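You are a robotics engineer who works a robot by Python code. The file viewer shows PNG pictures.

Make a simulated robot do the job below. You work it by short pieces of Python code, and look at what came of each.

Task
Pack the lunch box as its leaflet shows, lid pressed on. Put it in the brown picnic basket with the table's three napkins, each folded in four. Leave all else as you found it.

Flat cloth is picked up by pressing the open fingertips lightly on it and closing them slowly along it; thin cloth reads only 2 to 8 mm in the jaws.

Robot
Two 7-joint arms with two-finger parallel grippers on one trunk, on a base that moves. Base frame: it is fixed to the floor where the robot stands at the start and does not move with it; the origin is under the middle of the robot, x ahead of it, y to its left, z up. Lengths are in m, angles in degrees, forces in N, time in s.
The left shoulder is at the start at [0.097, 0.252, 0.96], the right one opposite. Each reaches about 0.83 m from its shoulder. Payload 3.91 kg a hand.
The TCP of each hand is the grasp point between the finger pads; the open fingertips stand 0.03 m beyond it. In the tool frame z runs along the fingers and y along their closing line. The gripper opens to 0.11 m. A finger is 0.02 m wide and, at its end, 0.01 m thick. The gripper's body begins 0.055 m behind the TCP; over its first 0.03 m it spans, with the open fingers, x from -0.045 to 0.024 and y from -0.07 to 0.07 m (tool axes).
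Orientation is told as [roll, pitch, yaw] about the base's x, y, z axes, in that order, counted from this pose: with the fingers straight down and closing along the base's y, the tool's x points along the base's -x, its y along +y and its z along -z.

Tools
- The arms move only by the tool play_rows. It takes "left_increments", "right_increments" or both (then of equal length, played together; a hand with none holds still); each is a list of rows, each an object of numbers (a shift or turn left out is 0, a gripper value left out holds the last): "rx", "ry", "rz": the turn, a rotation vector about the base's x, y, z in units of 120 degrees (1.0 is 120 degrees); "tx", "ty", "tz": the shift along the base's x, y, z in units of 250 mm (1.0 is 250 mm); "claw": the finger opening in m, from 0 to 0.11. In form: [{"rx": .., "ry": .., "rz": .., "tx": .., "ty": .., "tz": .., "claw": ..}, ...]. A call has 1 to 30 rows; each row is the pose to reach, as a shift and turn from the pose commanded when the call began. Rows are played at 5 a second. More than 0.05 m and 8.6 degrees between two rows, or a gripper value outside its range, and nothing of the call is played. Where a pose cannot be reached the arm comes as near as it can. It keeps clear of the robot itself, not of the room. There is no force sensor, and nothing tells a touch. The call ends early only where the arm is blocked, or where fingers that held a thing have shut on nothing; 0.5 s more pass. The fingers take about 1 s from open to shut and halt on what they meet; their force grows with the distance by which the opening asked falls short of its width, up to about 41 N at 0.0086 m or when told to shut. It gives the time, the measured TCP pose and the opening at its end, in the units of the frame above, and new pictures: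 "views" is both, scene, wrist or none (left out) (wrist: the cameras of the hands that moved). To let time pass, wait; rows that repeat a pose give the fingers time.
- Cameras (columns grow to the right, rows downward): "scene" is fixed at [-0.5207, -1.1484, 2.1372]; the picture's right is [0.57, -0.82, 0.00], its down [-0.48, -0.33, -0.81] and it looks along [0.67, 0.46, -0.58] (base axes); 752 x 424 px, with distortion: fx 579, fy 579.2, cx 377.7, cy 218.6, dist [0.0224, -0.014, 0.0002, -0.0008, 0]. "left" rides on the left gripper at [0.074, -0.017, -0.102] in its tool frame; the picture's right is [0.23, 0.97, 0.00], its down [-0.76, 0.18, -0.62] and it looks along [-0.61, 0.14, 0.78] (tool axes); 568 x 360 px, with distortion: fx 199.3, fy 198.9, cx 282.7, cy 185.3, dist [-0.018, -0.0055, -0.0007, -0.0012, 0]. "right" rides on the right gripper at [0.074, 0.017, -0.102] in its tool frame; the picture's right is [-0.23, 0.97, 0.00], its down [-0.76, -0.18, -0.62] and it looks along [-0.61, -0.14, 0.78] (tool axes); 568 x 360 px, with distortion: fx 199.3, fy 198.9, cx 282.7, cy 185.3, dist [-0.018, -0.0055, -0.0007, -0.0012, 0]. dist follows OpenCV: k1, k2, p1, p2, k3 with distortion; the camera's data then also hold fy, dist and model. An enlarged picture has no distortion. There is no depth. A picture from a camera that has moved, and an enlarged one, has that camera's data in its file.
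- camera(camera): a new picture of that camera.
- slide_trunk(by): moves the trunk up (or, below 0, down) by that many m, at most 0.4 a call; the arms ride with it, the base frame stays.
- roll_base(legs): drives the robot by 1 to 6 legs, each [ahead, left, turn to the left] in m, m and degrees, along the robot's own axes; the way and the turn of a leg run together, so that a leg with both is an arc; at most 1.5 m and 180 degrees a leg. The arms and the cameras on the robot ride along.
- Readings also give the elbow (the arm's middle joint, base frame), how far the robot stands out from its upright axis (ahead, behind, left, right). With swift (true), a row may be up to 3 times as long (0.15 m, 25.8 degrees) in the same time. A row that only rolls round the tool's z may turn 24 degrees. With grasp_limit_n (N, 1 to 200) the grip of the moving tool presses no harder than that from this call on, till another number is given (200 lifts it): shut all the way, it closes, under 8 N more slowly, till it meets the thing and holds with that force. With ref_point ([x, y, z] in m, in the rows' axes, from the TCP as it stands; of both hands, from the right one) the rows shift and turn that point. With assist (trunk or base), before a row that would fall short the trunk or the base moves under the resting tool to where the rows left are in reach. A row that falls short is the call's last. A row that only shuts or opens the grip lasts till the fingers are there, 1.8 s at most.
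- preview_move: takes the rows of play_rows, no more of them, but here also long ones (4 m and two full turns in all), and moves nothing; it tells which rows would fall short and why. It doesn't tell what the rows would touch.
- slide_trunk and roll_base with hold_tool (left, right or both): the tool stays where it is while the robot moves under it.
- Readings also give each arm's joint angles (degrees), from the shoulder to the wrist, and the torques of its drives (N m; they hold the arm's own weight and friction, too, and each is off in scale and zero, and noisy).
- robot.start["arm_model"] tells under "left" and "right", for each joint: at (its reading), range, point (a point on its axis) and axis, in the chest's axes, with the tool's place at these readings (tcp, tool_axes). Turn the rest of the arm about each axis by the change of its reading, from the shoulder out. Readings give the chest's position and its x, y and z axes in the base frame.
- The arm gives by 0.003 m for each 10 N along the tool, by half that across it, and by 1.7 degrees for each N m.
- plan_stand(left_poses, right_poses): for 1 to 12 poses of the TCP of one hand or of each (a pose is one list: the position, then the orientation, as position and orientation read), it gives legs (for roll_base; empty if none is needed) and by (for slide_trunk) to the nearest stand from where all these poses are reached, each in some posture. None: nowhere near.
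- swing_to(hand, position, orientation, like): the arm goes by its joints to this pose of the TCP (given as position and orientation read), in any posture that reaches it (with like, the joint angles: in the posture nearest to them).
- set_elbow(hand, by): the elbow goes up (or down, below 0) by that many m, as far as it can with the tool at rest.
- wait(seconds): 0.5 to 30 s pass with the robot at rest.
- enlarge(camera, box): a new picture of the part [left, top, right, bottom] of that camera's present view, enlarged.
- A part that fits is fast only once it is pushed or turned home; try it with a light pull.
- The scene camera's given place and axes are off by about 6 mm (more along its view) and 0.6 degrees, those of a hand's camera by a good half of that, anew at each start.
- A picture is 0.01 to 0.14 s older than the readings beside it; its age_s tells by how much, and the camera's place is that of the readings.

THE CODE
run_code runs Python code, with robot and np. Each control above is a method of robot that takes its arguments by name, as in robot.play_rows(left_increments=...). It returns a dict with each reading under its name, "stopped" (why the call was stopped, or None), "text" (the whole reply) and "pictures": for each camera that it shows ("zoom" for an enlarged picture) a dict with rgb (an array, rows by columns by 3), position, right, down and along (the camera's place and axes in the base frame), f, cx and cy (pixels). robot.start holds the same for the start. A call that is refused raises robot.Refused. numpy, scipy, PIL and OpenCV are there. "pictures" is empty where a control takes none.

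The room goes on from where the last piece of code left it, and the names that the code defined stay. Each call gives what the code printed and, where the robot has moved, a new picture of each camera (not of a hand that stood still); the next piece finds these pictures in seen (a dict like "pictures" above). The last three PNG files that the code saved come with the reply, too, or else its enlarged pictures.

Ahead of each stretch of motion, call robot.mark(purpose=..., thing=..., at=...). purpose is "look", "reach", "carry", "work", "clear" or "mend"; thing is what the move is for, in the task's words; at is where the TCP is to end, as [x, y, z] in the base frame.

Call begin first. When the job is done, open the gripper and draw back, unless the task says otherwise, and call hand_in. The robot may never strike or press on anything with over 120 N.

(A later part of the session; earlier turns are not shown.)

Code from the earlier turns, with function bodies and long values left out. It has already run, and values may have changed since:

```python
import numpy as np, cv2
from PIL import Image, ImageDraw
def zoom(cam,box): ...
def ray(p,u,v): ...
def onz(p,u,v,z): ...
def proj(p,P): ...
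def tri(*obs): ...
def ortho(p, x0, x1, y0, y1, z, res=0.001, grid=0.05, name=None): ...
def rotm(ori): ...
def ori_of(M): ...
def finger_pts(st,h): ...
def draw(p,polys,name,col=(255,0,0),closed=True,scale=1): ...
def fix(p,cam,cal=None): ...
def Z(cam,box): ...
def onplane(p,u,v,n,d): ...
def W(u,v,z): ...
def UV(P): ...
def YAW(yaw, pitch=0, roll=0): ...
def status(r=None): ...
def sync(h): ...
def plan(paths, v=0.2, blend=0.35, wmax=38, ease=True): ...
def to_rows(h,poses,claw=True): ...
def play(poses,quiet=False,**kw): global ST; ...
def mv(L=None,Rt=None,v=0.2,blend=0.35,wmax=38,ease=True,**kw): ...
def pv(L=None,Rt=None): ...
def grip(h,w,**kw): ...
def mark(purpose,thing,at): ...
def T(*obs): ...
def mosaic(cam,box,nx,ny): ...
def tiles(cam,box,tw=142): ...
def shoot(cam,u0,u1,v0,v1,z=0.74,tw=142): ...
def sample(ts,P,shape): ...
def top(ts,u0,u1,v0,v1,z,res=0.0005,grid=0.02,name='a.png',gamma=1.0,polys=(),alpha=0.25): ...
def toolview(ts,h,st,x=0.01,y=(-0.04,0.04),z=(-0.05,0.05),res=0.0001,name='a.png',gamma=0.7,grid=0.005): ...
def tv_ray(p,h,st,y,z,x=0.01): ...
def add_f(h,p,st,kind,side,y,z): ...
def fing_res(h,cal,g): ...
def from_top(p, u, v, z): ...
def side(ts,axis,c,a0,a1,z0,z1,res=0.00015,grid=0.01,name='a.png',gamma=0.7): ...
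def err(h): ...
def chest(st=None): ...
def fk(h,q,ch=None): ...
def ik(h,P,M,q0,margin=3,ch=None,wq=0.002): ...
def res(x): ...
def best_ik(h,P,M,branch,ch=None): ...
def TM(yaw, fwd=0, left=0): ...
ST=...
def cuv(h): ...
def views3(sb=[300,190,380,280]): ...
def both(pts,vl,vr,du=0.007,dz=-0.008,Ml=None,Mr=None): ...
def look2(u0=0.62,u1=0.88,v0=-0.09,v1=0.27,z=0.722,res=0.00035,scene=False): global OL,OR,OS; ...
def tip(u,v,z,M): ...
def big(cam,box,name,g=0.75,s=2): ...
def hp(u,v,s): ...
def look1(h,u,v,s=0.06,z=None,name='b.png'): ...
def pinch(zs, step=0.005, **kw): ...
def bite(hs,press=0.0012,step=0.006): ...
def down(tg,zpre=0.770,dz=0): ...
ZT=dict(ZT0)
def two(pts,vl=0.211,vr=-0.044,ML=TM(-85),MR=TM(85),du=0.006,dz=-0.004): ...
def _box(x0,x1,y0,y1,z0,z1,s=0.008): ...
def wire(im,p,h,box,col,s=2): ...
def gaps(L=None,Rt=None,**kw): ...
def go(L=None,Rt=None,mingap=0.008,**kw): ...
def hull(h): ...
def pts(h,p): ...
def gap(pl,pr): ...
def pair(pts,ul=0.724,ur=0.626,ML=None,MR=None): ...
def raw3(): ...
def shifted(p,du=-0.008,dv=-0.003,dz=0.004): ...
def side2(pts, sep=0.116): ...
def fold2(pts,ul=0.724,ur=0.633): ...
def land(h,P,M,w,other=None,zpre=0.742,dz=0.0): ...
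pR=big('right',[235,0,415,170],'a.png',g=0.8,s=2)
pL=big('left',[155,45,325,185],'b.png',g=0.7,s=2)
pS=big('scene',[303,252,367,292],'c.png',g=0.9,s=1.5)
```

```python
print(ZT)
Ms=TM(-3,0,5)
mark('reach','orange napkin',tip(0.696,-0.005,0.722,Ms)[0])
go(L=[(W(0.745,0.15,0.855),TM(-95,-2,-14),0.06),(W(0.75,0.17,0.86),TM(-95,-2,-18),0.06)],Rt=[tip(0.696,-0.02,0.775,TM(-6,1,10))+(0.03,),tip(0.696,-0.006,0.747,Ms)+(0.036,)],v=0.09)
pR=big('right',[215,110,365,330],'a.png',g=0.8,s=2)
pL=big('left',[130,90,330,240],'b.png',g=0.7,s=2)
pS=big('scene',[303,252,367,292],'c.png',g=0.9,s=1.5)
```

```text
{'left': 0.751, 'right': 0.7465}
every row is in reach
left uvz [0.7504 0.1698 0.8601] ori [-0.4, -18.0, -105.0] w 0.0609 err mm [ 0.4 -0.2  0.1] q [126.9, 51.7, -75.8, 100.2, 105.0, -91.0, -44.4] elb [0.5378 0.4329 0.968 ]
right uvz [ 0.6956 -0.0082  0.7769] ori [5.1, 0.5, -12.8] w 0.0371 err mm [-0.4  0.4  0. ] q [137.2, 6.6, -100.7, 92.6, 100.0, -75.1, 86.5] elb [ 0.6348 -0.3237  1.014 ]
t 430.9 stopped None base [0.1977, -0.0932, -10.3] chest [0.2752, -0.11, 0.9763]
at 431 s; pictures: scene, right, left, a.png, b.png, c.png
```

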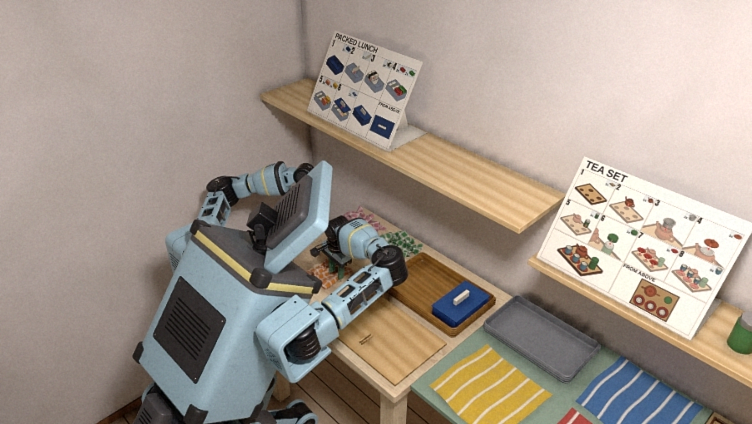

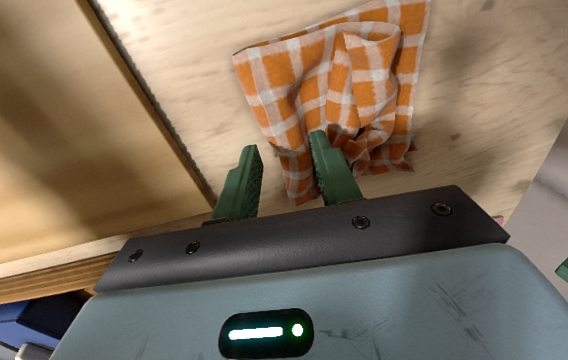

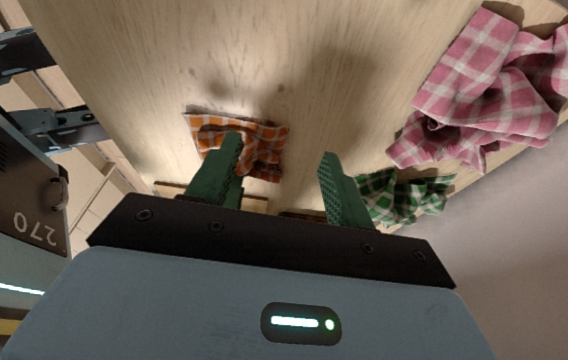

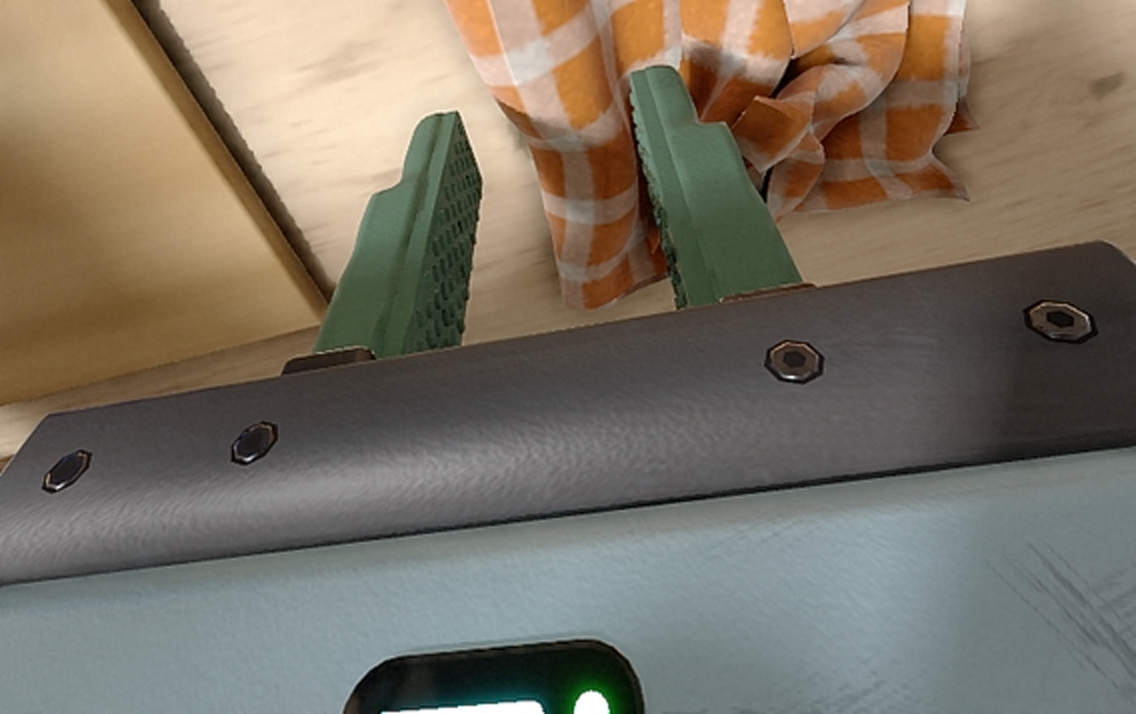

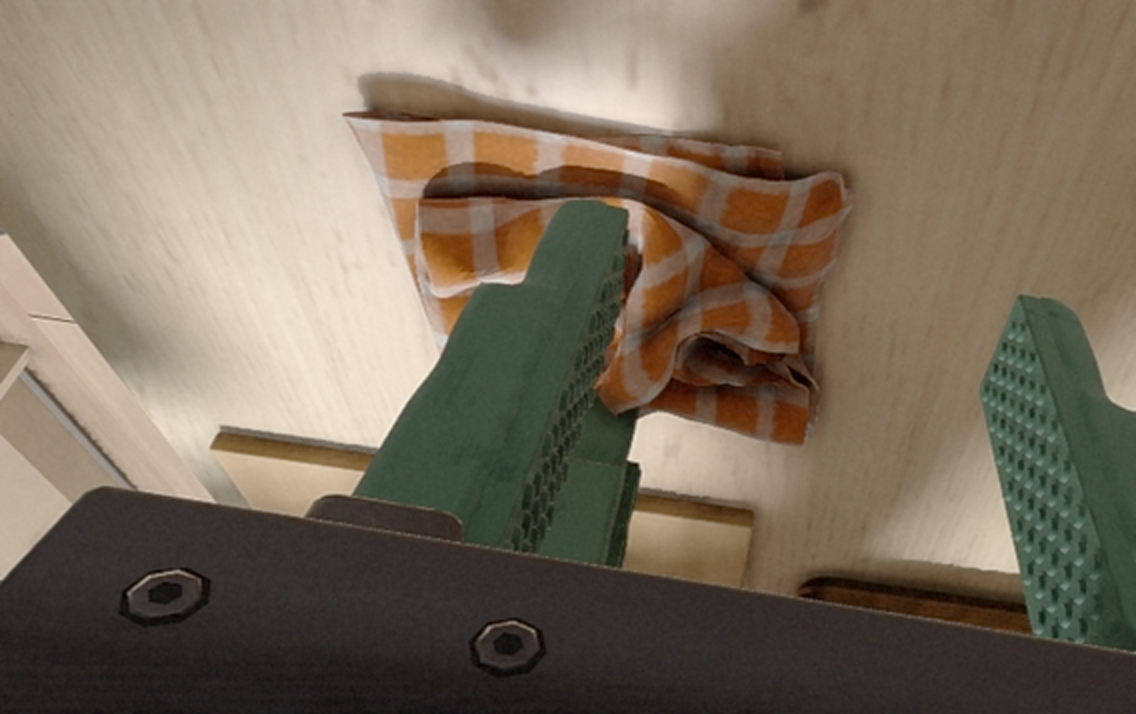

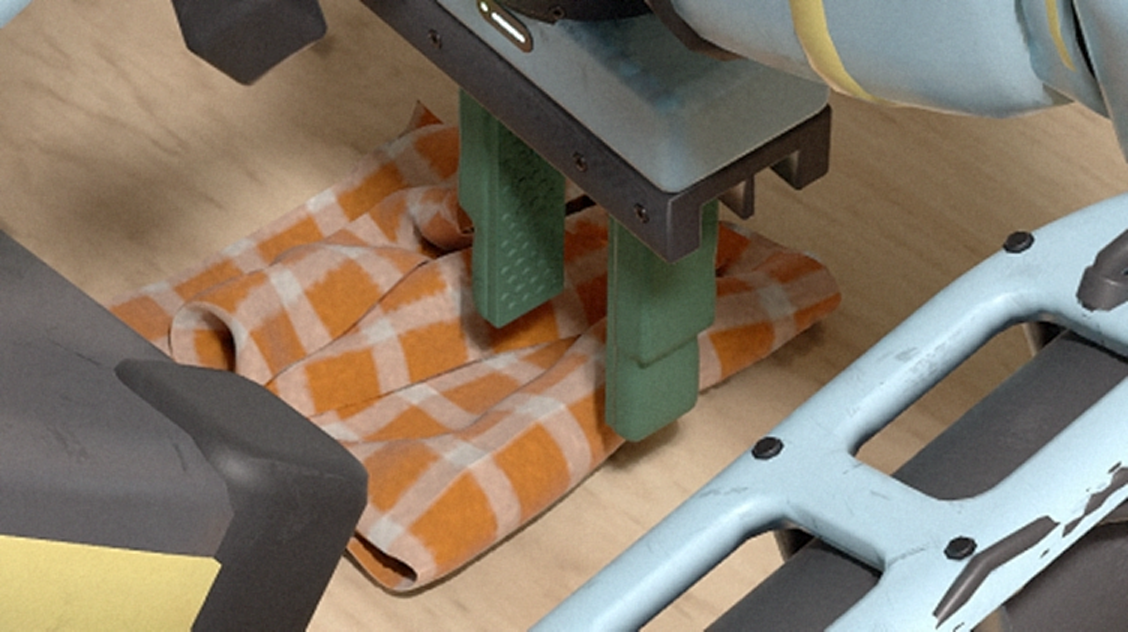

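```python
def feet(u,v,M,w,z=0.722):
    out=[]
    for s in (-1,1):
        out.append([UV(W(u,v,z)+M[:,0]*a+M[:,1]*s*b)[:2] for a,b in ((-0.01,w/2),(0.01,w/2),(0.01,w/2+0.01),(-0.01,w/2+0.01))])
    return out
ts=shoot('right',0.61,0.79,-0.06,0.12,0.724,tw=142)
top(ts,0.61,0.79,-0.06,0.12,0.724,res=0.00025,grid=0.01,name='a.png',alpha=0.15,gamma=0.8,polys=feet(0.694,-0.005,Ms,0.037))
print(UV(ts[0]['position']))
```

```text
[ 0.628  -0.0003  0.8781]
at 431 s; pictures: a.png
```

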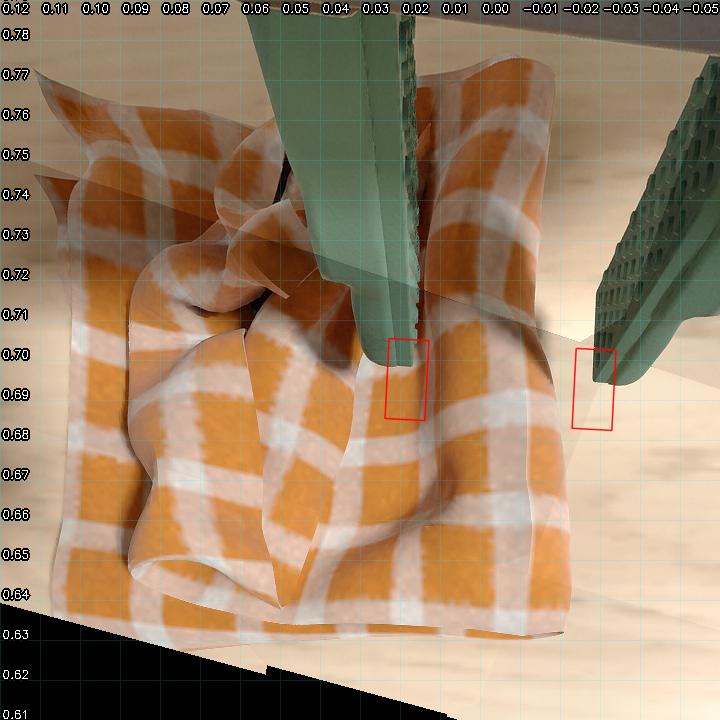

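```python
Ms=TM(-1,0,5)
go(Rt=[tip(0.696,-0.005,0.732,Ms),tip(0.696,-0.004,0.7222,Ms)],v=[0.05,0.025],blend=0.15,quiet=True); print(err('right'))
bite(['right'],press=0.0008,step=0.008)
pR=big('right',[215,20,430,200],'a.png',g=0.8,s=2)
pS=big('scene',[303,252,367,292],'c.png',g=0.9,s=1.5)
```

```text
every row is in reach
[ 0.05    0.9971 -0.0858]
pinch {'right': (0.0026, array([0.2, 0.6, 0.3]))} 2.4 s
at 435 s; pictures: scene, right, a.png, c.png
```

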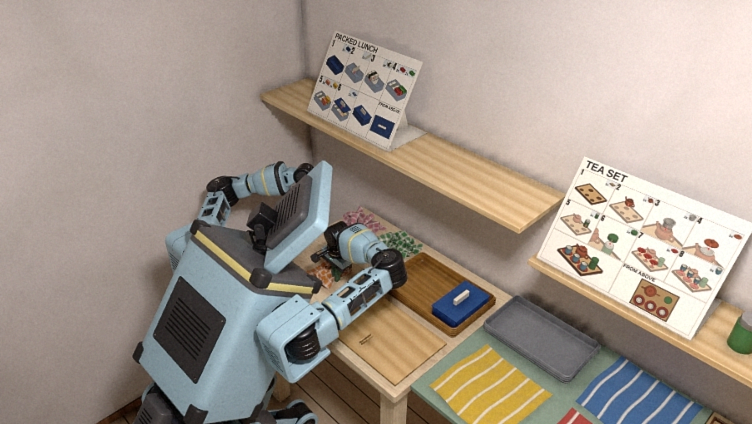

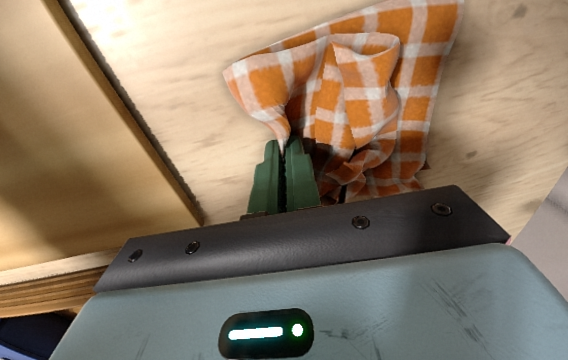

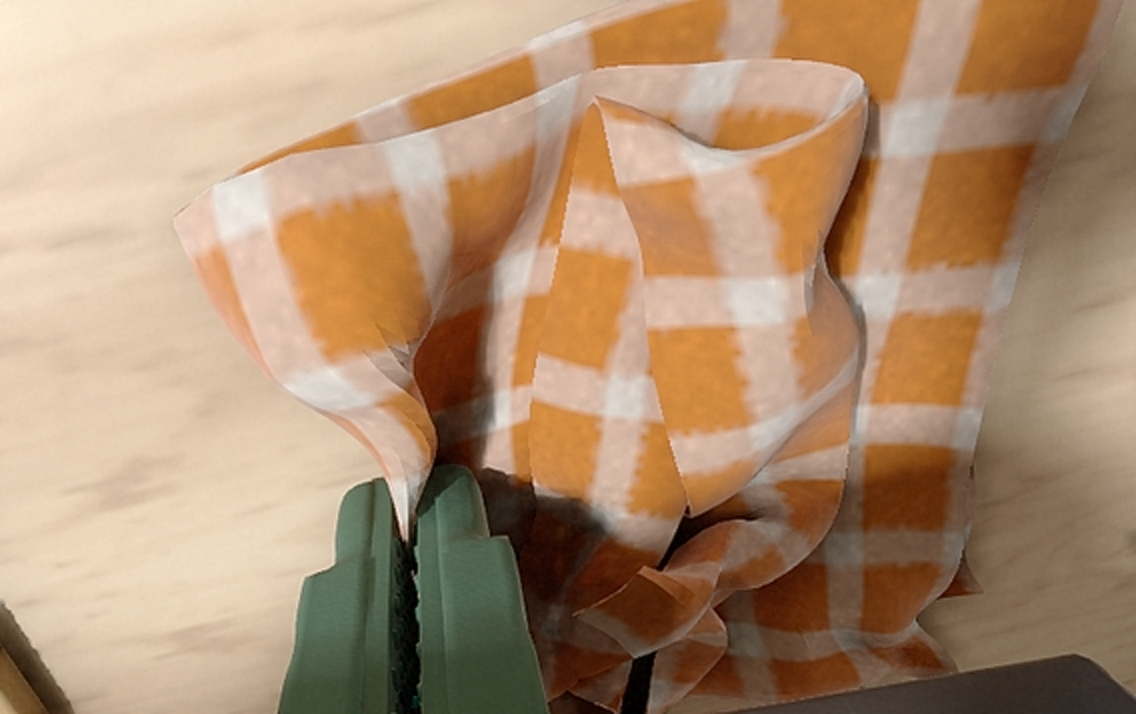

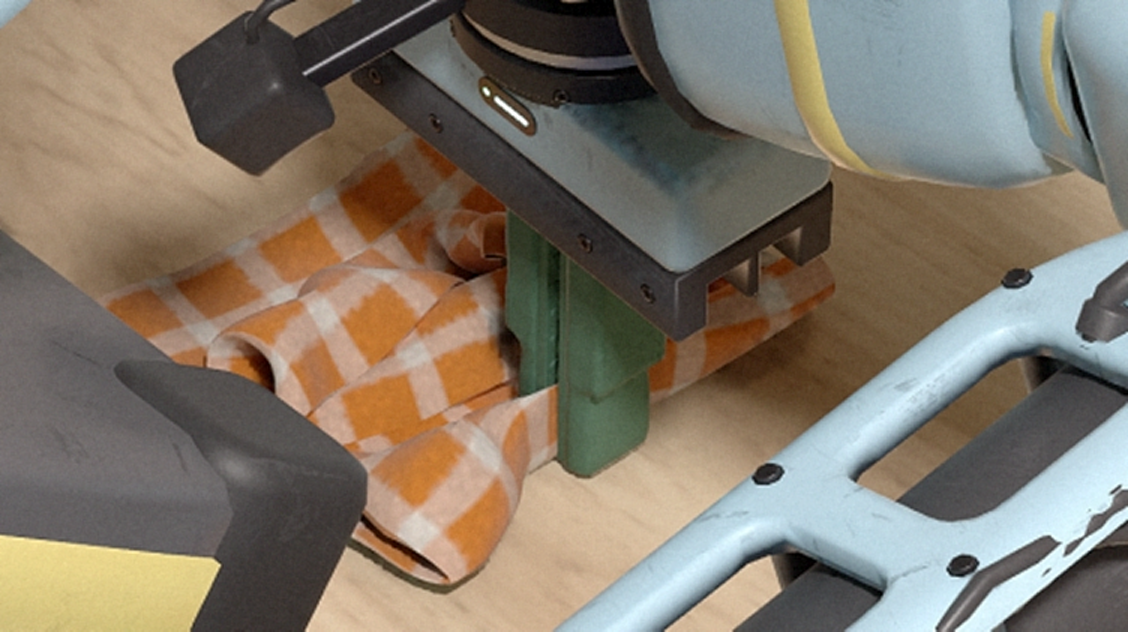

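```python
mark('carry','orange napkin',W(0.87,-0.30,0.78))
go(L=[(W(0.745,0.172,0.862),TM(-92,-1,-32),0.08),(W(0.74,0.175,0.865),TM(-90,0,-48),0.08)],Rt=[tip(0.70,0.004,0.79,Ms),tip(0.72,0.0,0.872,TM(-1,3,8))],v=0.09)
pR=big('right',[190,60,400,230],'a.png',g=0.8,s=2)
pL=big('left',[150,60,400,230],'b.png',g=0.7,s=2)
pS=big('scene',[295,222,385,282],'c.png',g=0.9,s=1.5)
```

```text
every row is in reach
left uvz [0.741  0.175  0.8651] ori [0.2, -47.8, -100.1] w 0.0798 err mm [1.  0.  0.1] q [112.8, 62.9, -65.7, 101.6, 123.6, -72.6, -54.7] elb [0.4831 0.4744 0.9309]
right uvz [ 0.7185 -0.0036  0.901 ] ori [8.0, -2.6, -10.9] w 0.0026 err mm [ 0.1  0.6 -0.7] q [146.1, 7.0, -91.5, 86.0, 107.0, -83.7, 79.5] elb [ 0.621  -0.325   1.0692]
t 437.4 stopped None base [0.1977, -0.0932, -10.3] chest [0.2753, -0.1098, 0.9765]
at 438 s; pictures: scene, right, left, a.png, b.png, c.png
```

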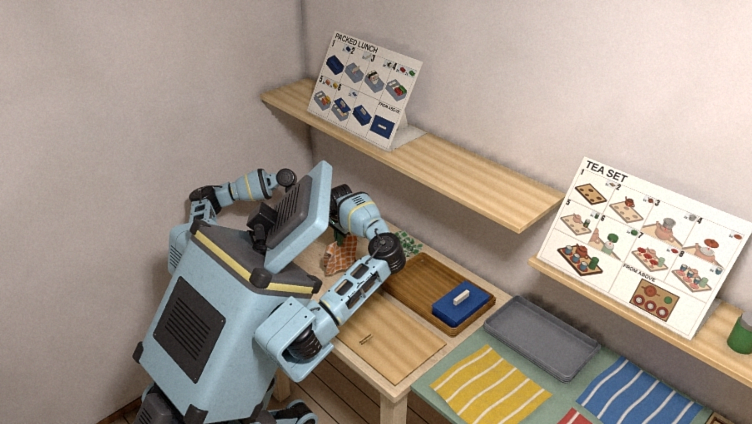

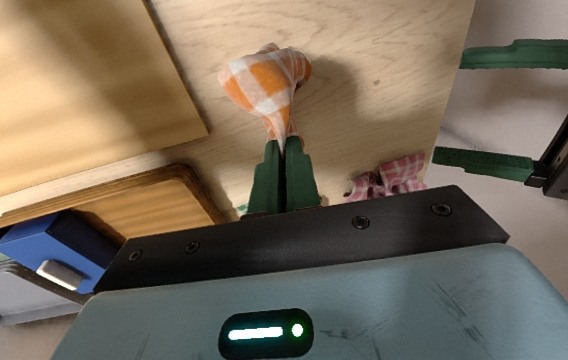

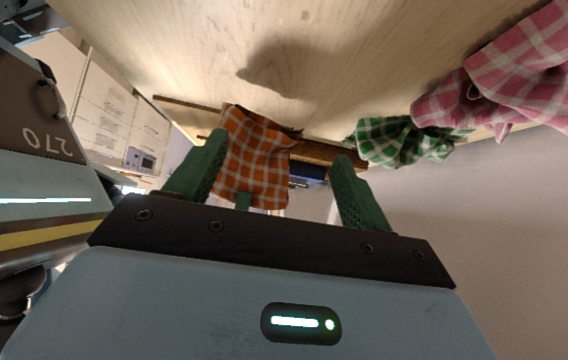

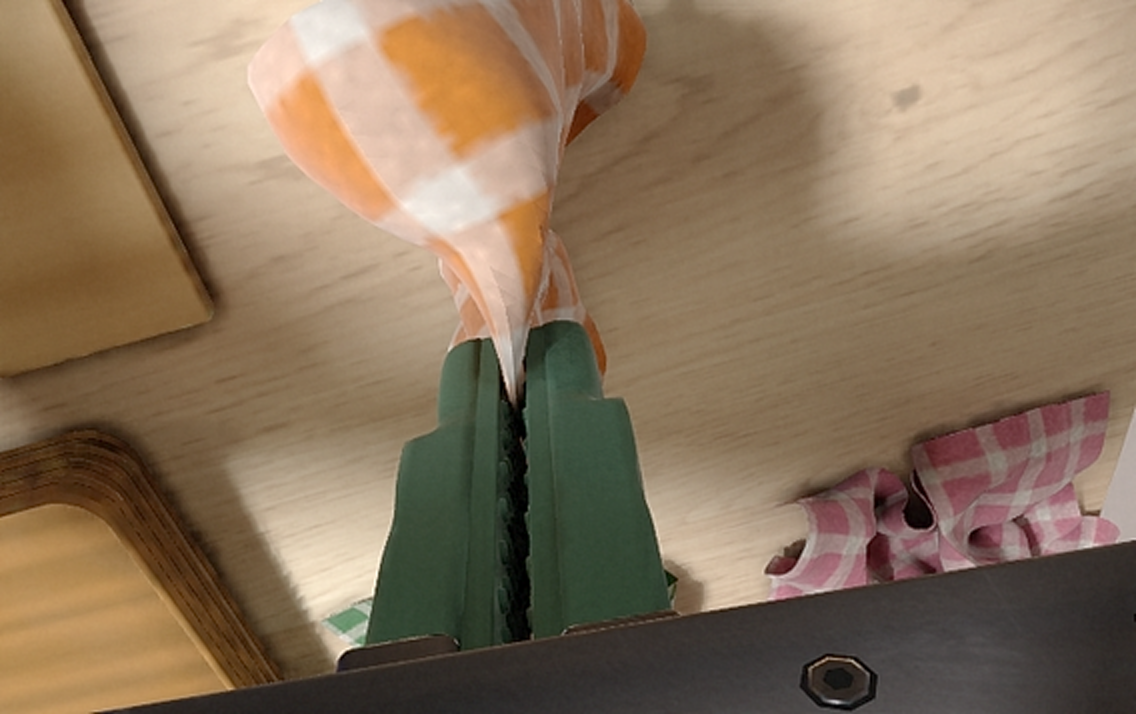

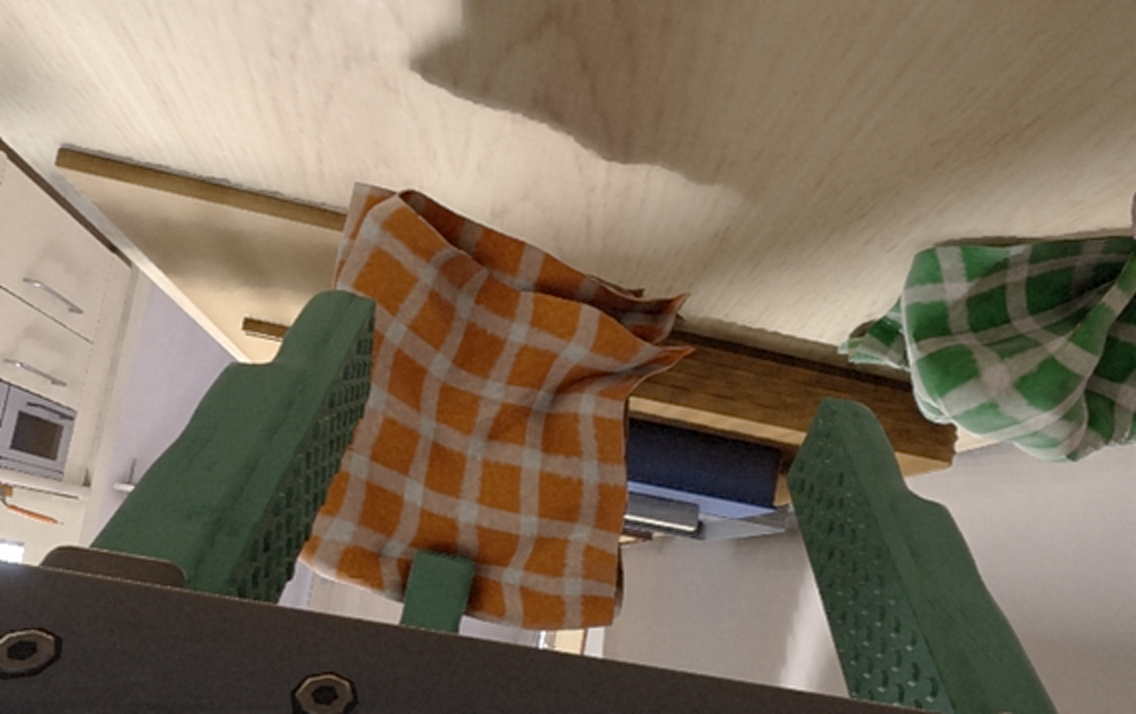

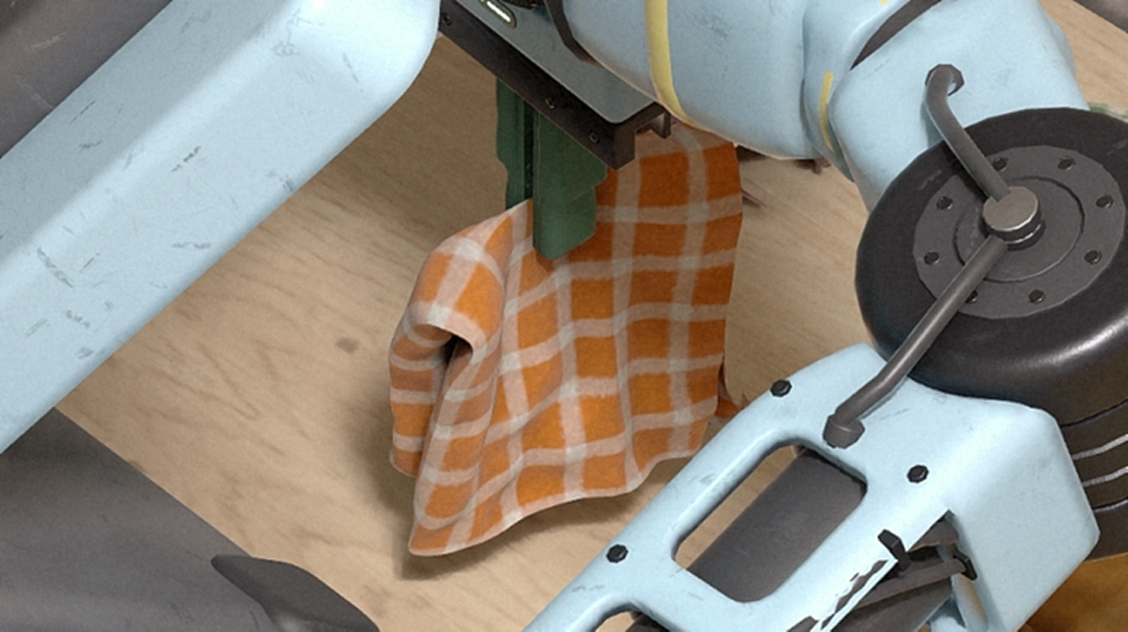

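```python
pL=big('left',[200,95,320,215],'b.png',g=0.6,s=2)
pS=big('scene',[310,228,375,282],'c.png',g=0.9,s=1.5)
pR=big('right',[205,30,335,150],'a.png',g=0.8,s=2)
```

```text
at 438 s; pictures: b.png, c.png, a.png
```

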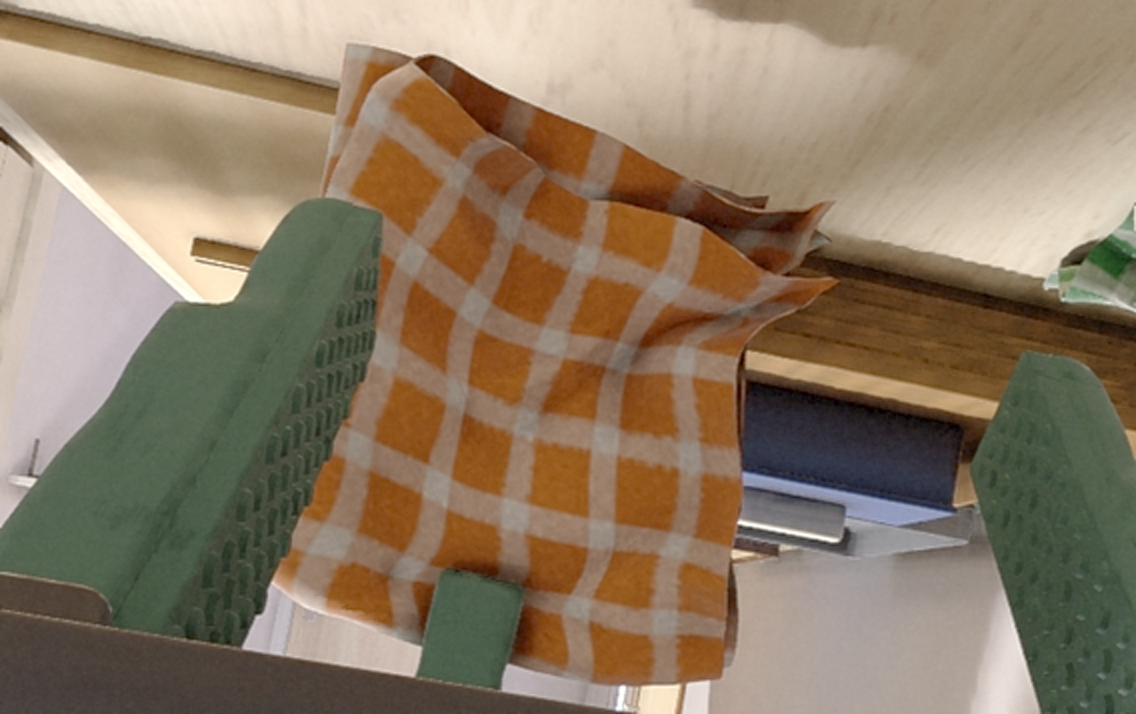

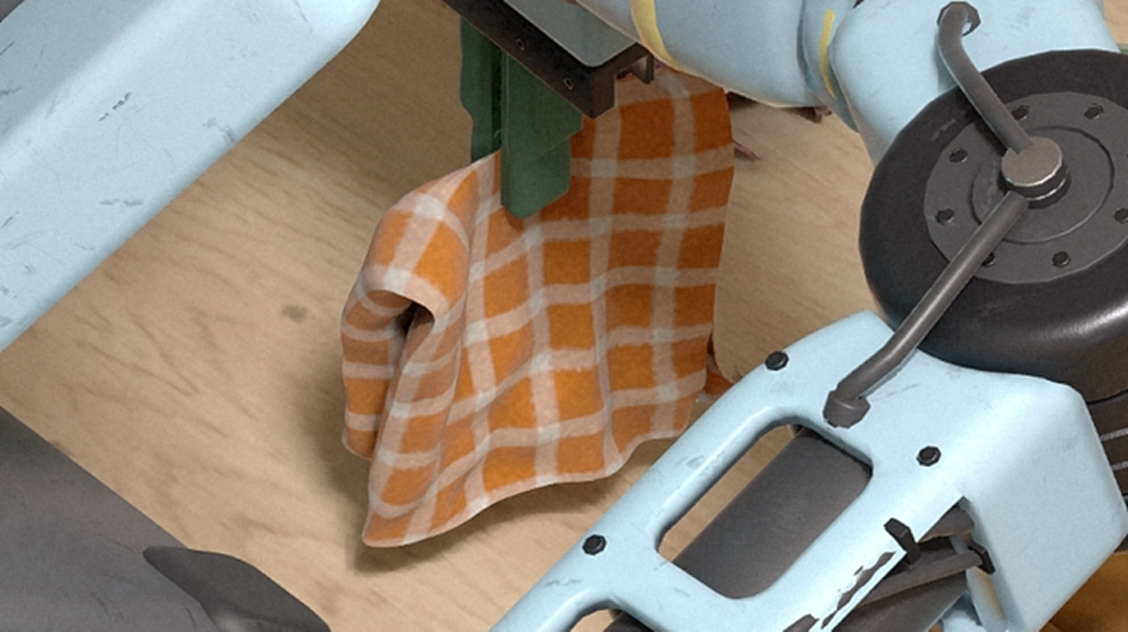

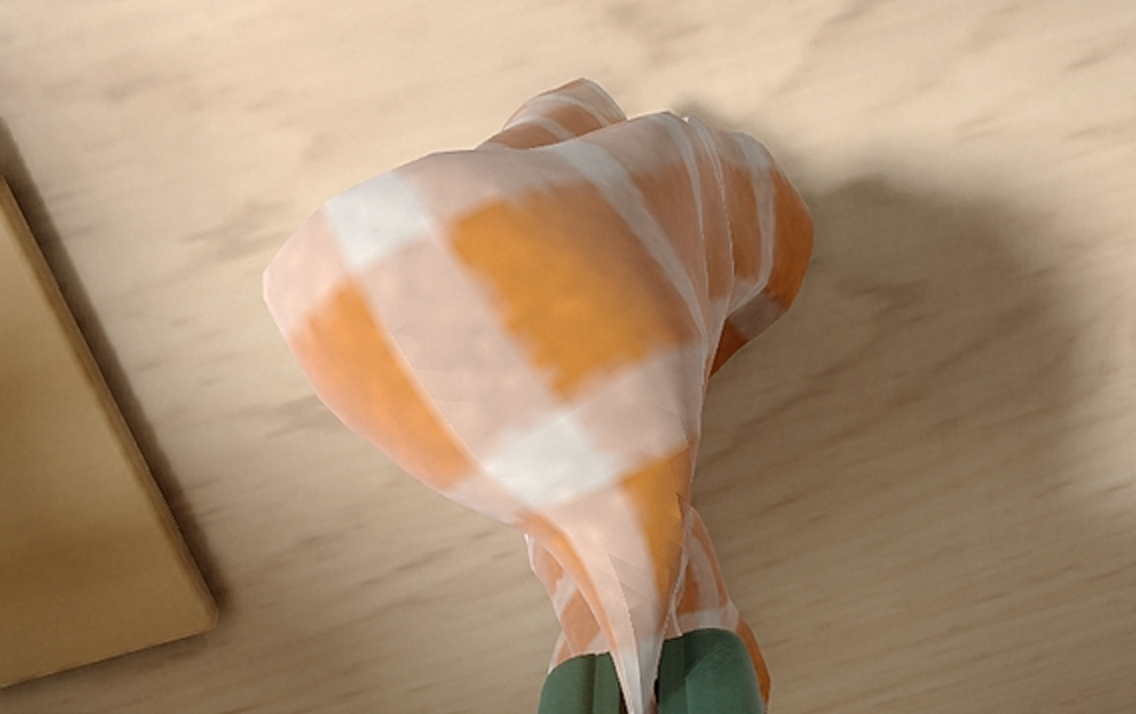

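```python
p=fix(robot.camera(camera='right')['pictures']['right'],'right')
Mx=rotm(ST['right_orientation']); P0=np.array(ST['right_position'])
for px in ((36,246),(456,186),(506,242),(18,293)):
    o,d=ray(p,*px); o=Mx.T@(o-P0); d=Mx.T@d; print(px,np.round(o+d*(0.024-o[0])/d[0],4))
go(Rt=[tip(0.81,-0.06,0.889,TM(0,3,9)),tip(0.852,-0.123,0.874,TM(0,2,12)),tip(0.856,-0.175,0.845,TM(0,1,24)),tip(0.856,-0.24,0.80,TM(0,0,34))],v=[0.14,0.12,0.09,0.08])
pR=big('right',[190,10,460,230],'a.png',g=0.8,s=2)
pS=big('scene',[385,235,495,335],'c.png',g=0.9,s=1.5)
```

```text
(36, 246) [ 0.024  -0.1033 -0.0529]
(456, 186) [ 0.024   0.0542 -0.0568]
(506, 242) [ 0.024   0.0527 -0.0757]
(18, 293) [ 0.024  -0.0868 -0.0739]
every row is in reach
left uvz [0.7409 0.1751 0.865 ] ori [0.2, -47.7, -100.1] w 0.0798 err mm [0.9 0.1 0. ] q [114.5, 63.2, -67.6, 101.7, 124.3, -72.1, -55.0] elb [0.4827 0.4749 0.9339]
right uvz [ 0.856  -0.2562  0.8248] ori [33.8, 0.0, -9.8] w 0.0026 err mm [ 0.   0.5 -0.1] q [126.4, 38.8, -83.9, 71.6, 116.3, -76.9, 29.7] elb [ 0.5817 -0.4996  0.9591]
t 442.6 stopped None base [0.1977, -0.0932, -10.3] chest [0.2756, -0.1097, 0.9749]
at 443 s; pictures: scene, right, a.png, c.png
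```

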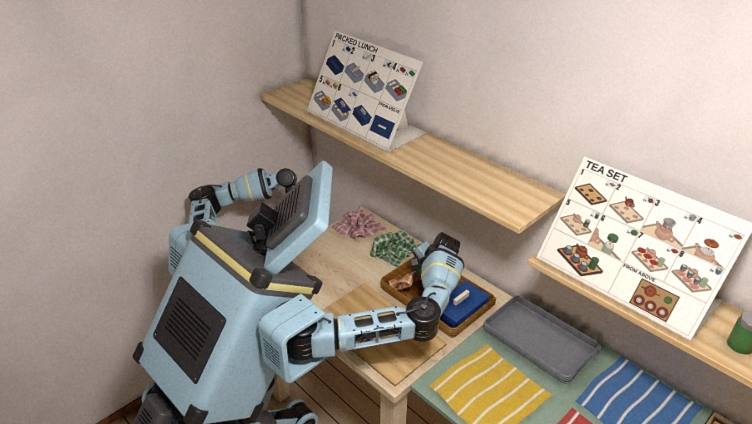

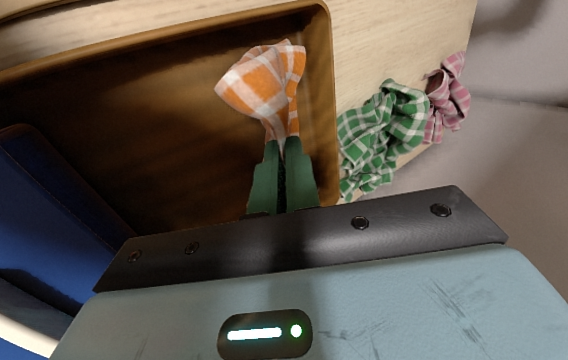

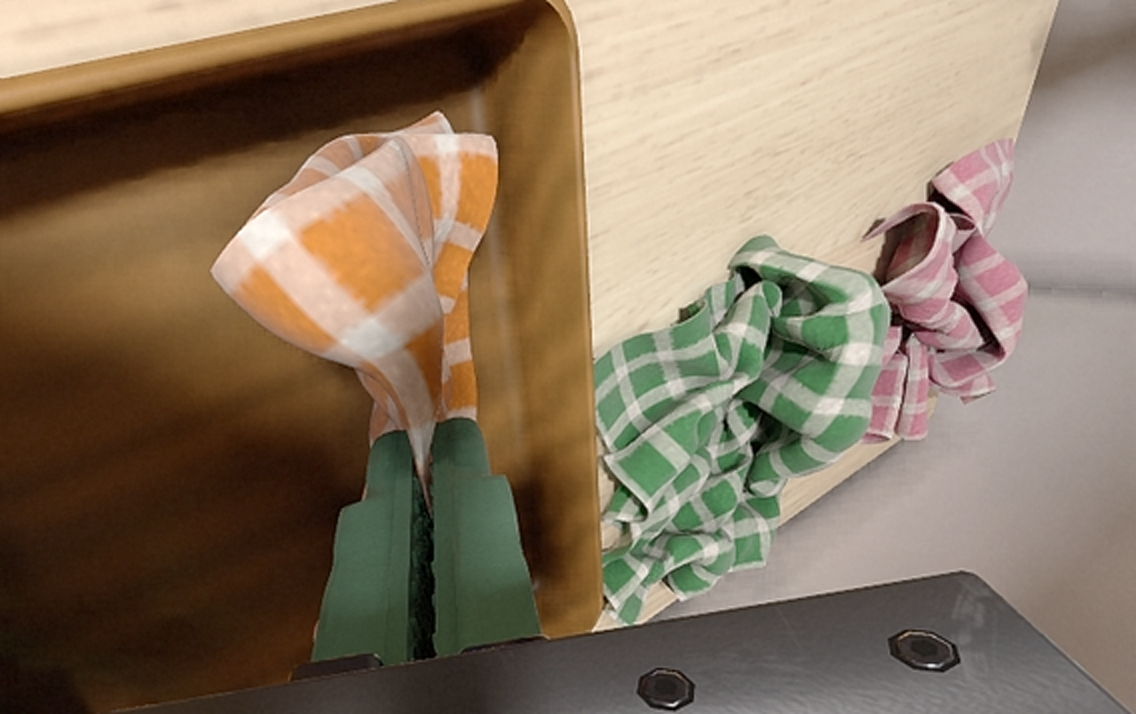

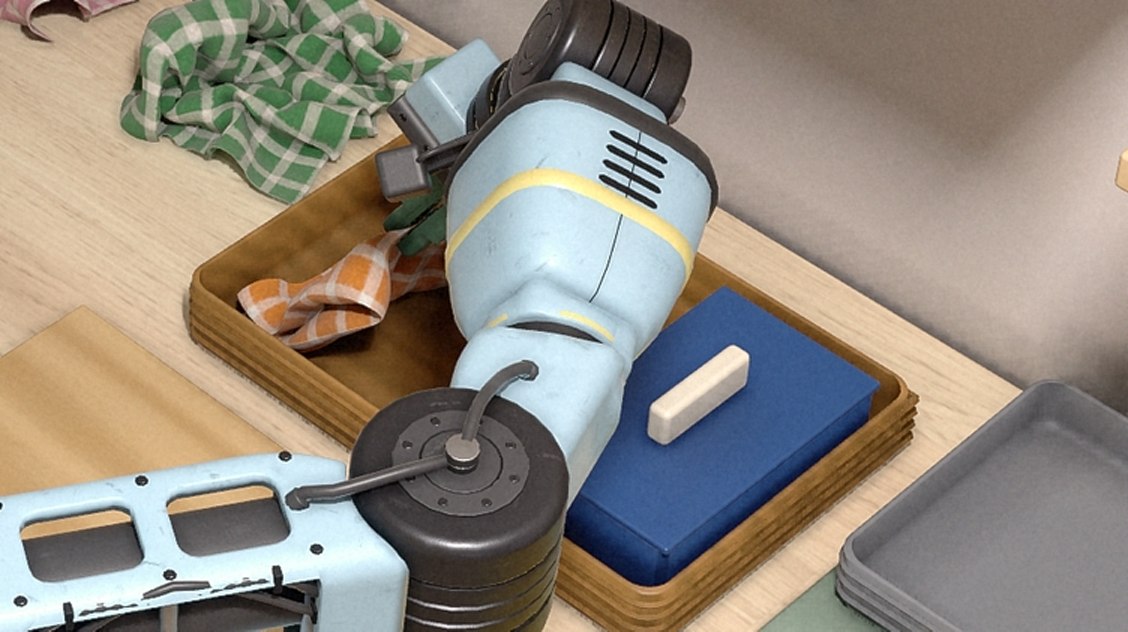

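```python
go(Rt=[tip(0.858,-0.278,0.770,TM(0,0,23)),tip(0.860,-0.306,0.741,TM(0,0,9))],v=0.06)
pR=big('right',[160,0,470,230],'a.png',g=0.7,s=2)
pS=big('scene',[385,235,495,335],'c.png',g=0.9,s=1.5)
pL=big('left',[230,130,350,205],'b.png',g=0.6,s=2)
```

```text
every row is in reach
left uvz [0.7409 0.1748 0.8651] ori [0.2, -47.7, -100.2] w 0.0798 err mm [ 0.9 -0.2  0.1] q [114.3, 63.1, -67.7, 101.6, 124.2, -72.0, -55.1] elb [0.4828 0.4749 0.9349]
right uvz [ 0.8598 -0.3104  0.7706] ori [9.0, 0.0, -9.7] w 0.0026 err mm [-0.2  0.3 -0. ] q [129.8, 36.3, -94.9, 70.9, 100.3, -82.1, 33.0] elb [ 0.5886 -0.4873  0.9719]
t 444.7 stopped None base [0.1977, -0.0932, -10.3] chest [0.2751, -0.1097, 0.9766]
at 445 s; pictures: scene, right, a.png, c.png, b.png
```

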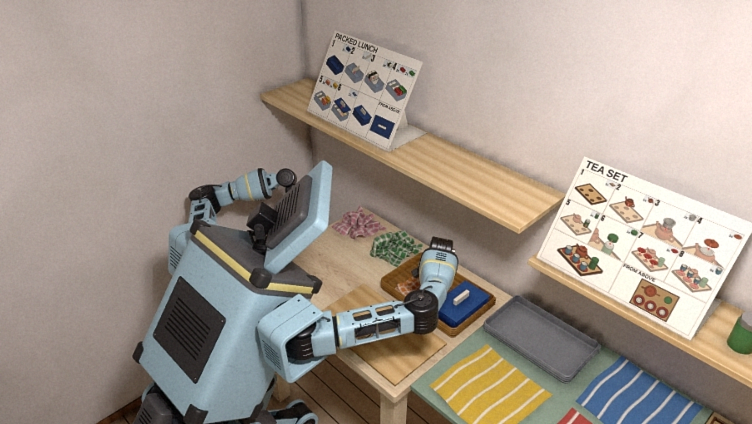

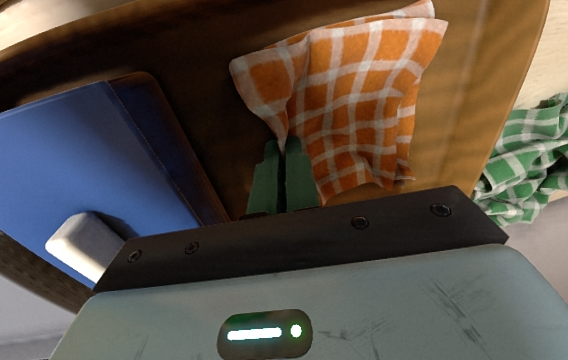

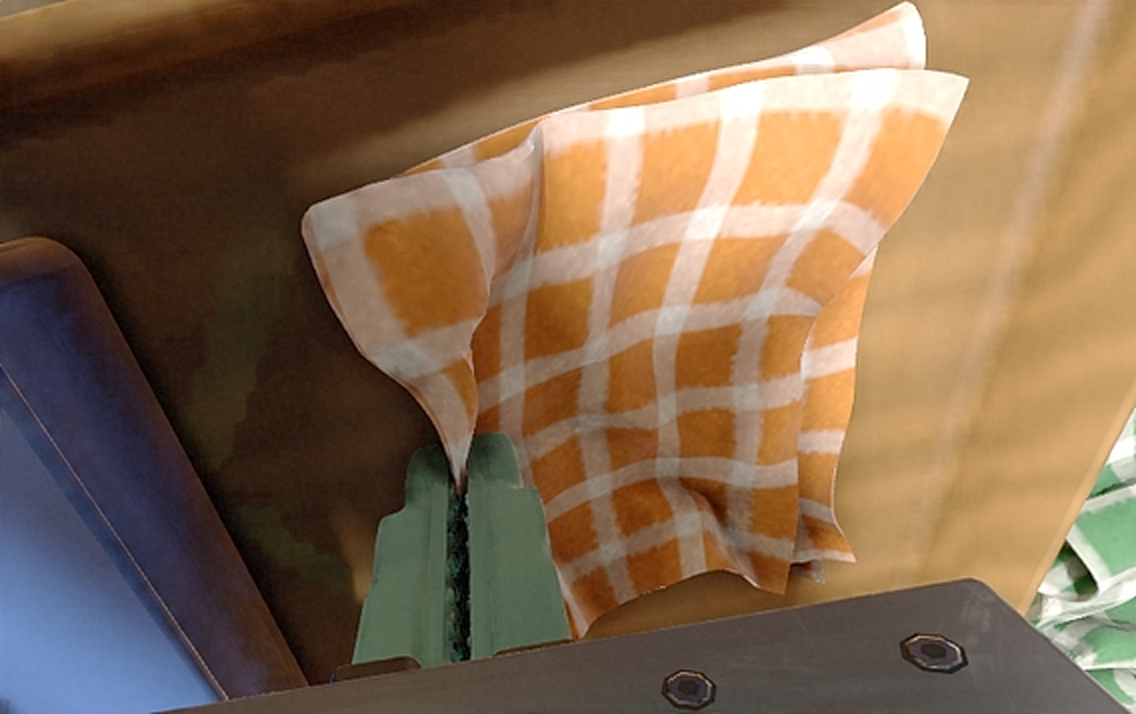

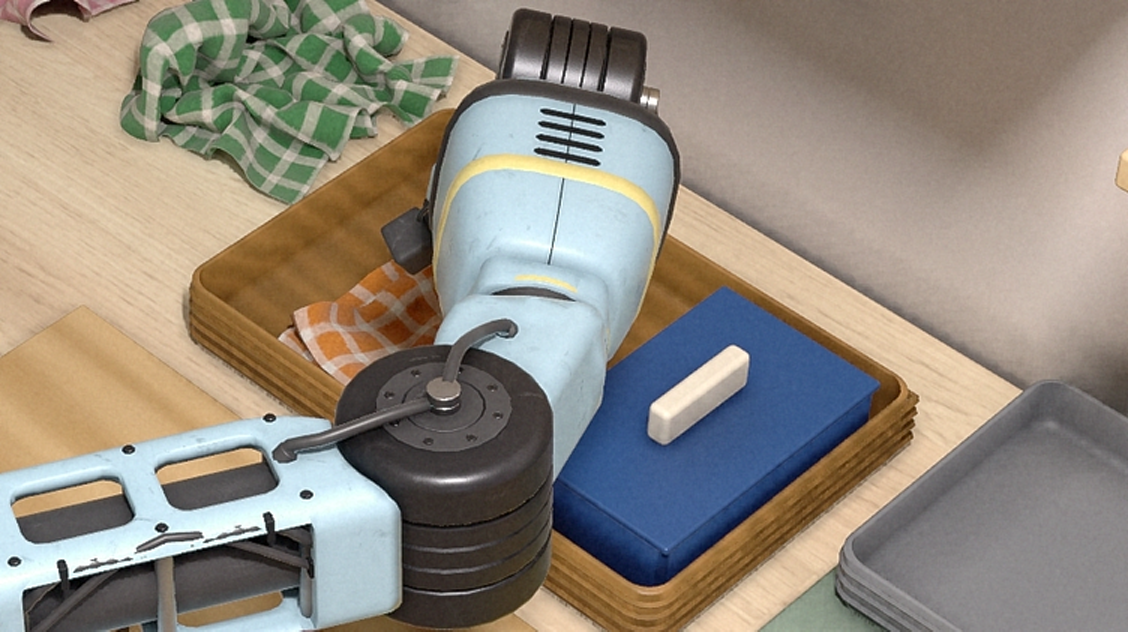

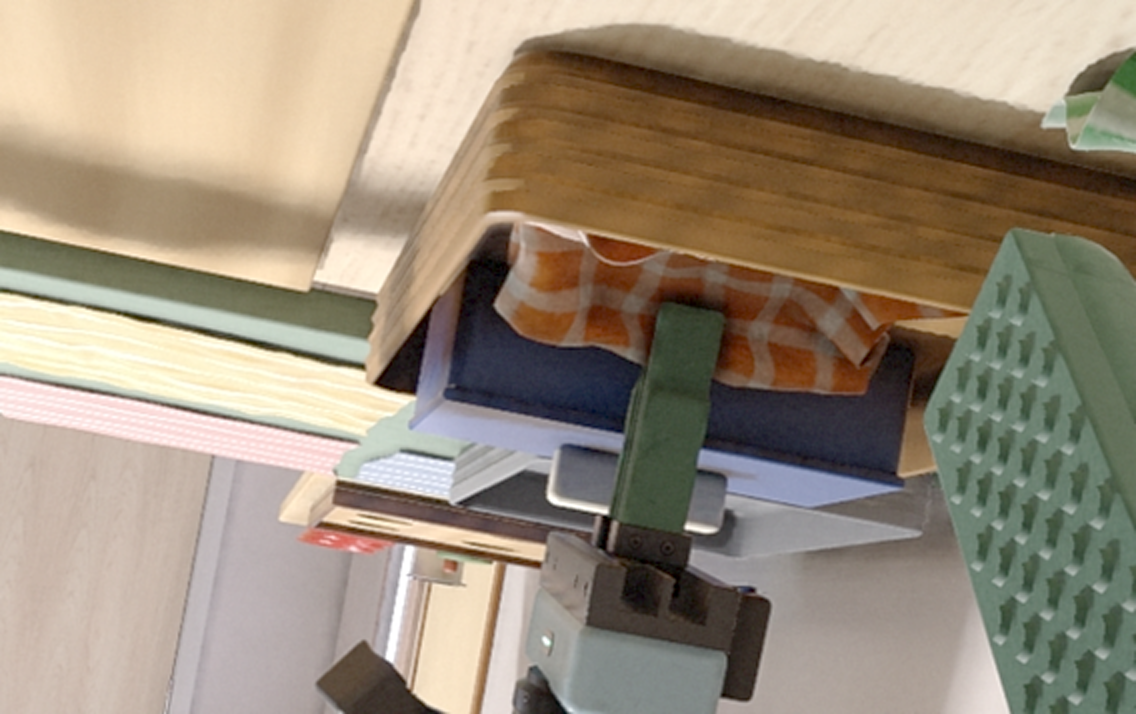

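```python
mark('clear','orange napkin',W(0.86,-0.30,0.83))
M=TM(0,0,9)
play({'right':[tip(0.860,-0.306,0.7405,M)+(0.018,),tip(0.860,-0.3065,0.741,M)+(0.034,),tip(0.860,-0.307,0.743,M)+(0.034,),tip(0.860,-0.307,0.749,M)+(0.034,),tip(0.860,-0.306,0.762,M)+(0.034,),tip(0.860,-0.302,0.782,M)+(0.034,),tip(0.860,-0.295,0.80,M)+(0.04,),tip(0.860,-0.288,0.81,M)+(0.05,)]})
ts=shoot('right',0.76,1.0,-0.38,-0.13,0.728,tw=142)
top(ts,0.76,1.0,-0.38,-0.13,0.728,res=0.00033,grid=0.02,name='a.png',alpha=0.15,gamma=0.8)
pS=big('scene',[385,235,495,335],'c.png',g=0.9,s=1.5)
pL=big('left',[230,130,350,205],'b.png',g=0.6,s=2)
```

```text
left uvz [0.7411 0.175  0.8648] ori [0.2, -47.7, -100.1] w 0.0798 err mm [ 1.1  0.  -0.2] q [114.3, 63.1, -67.6, 101.7, 124.2, -72.0, -55.1] elb [0.4828 0.4751 0.934 ]
right uvz [ 0.8604 -0.2921  0.8392] ori [8.9, 0.2, -9.6] w 0.0499 err mm [ 0.4  0.6 -0.4] q [136.2, 33.7, -93.7, 69.5, 103.7, -88.5, 35.1] elb [ 0.5933 -0.474   1.005 ]
t 447.2 stopped None base [0.1977, -0.0932, -10.3] chest [0.2753, -0.1097, 0.9761]
at 447 s; pictures: scene, right, a.png, c.png, b.png
```

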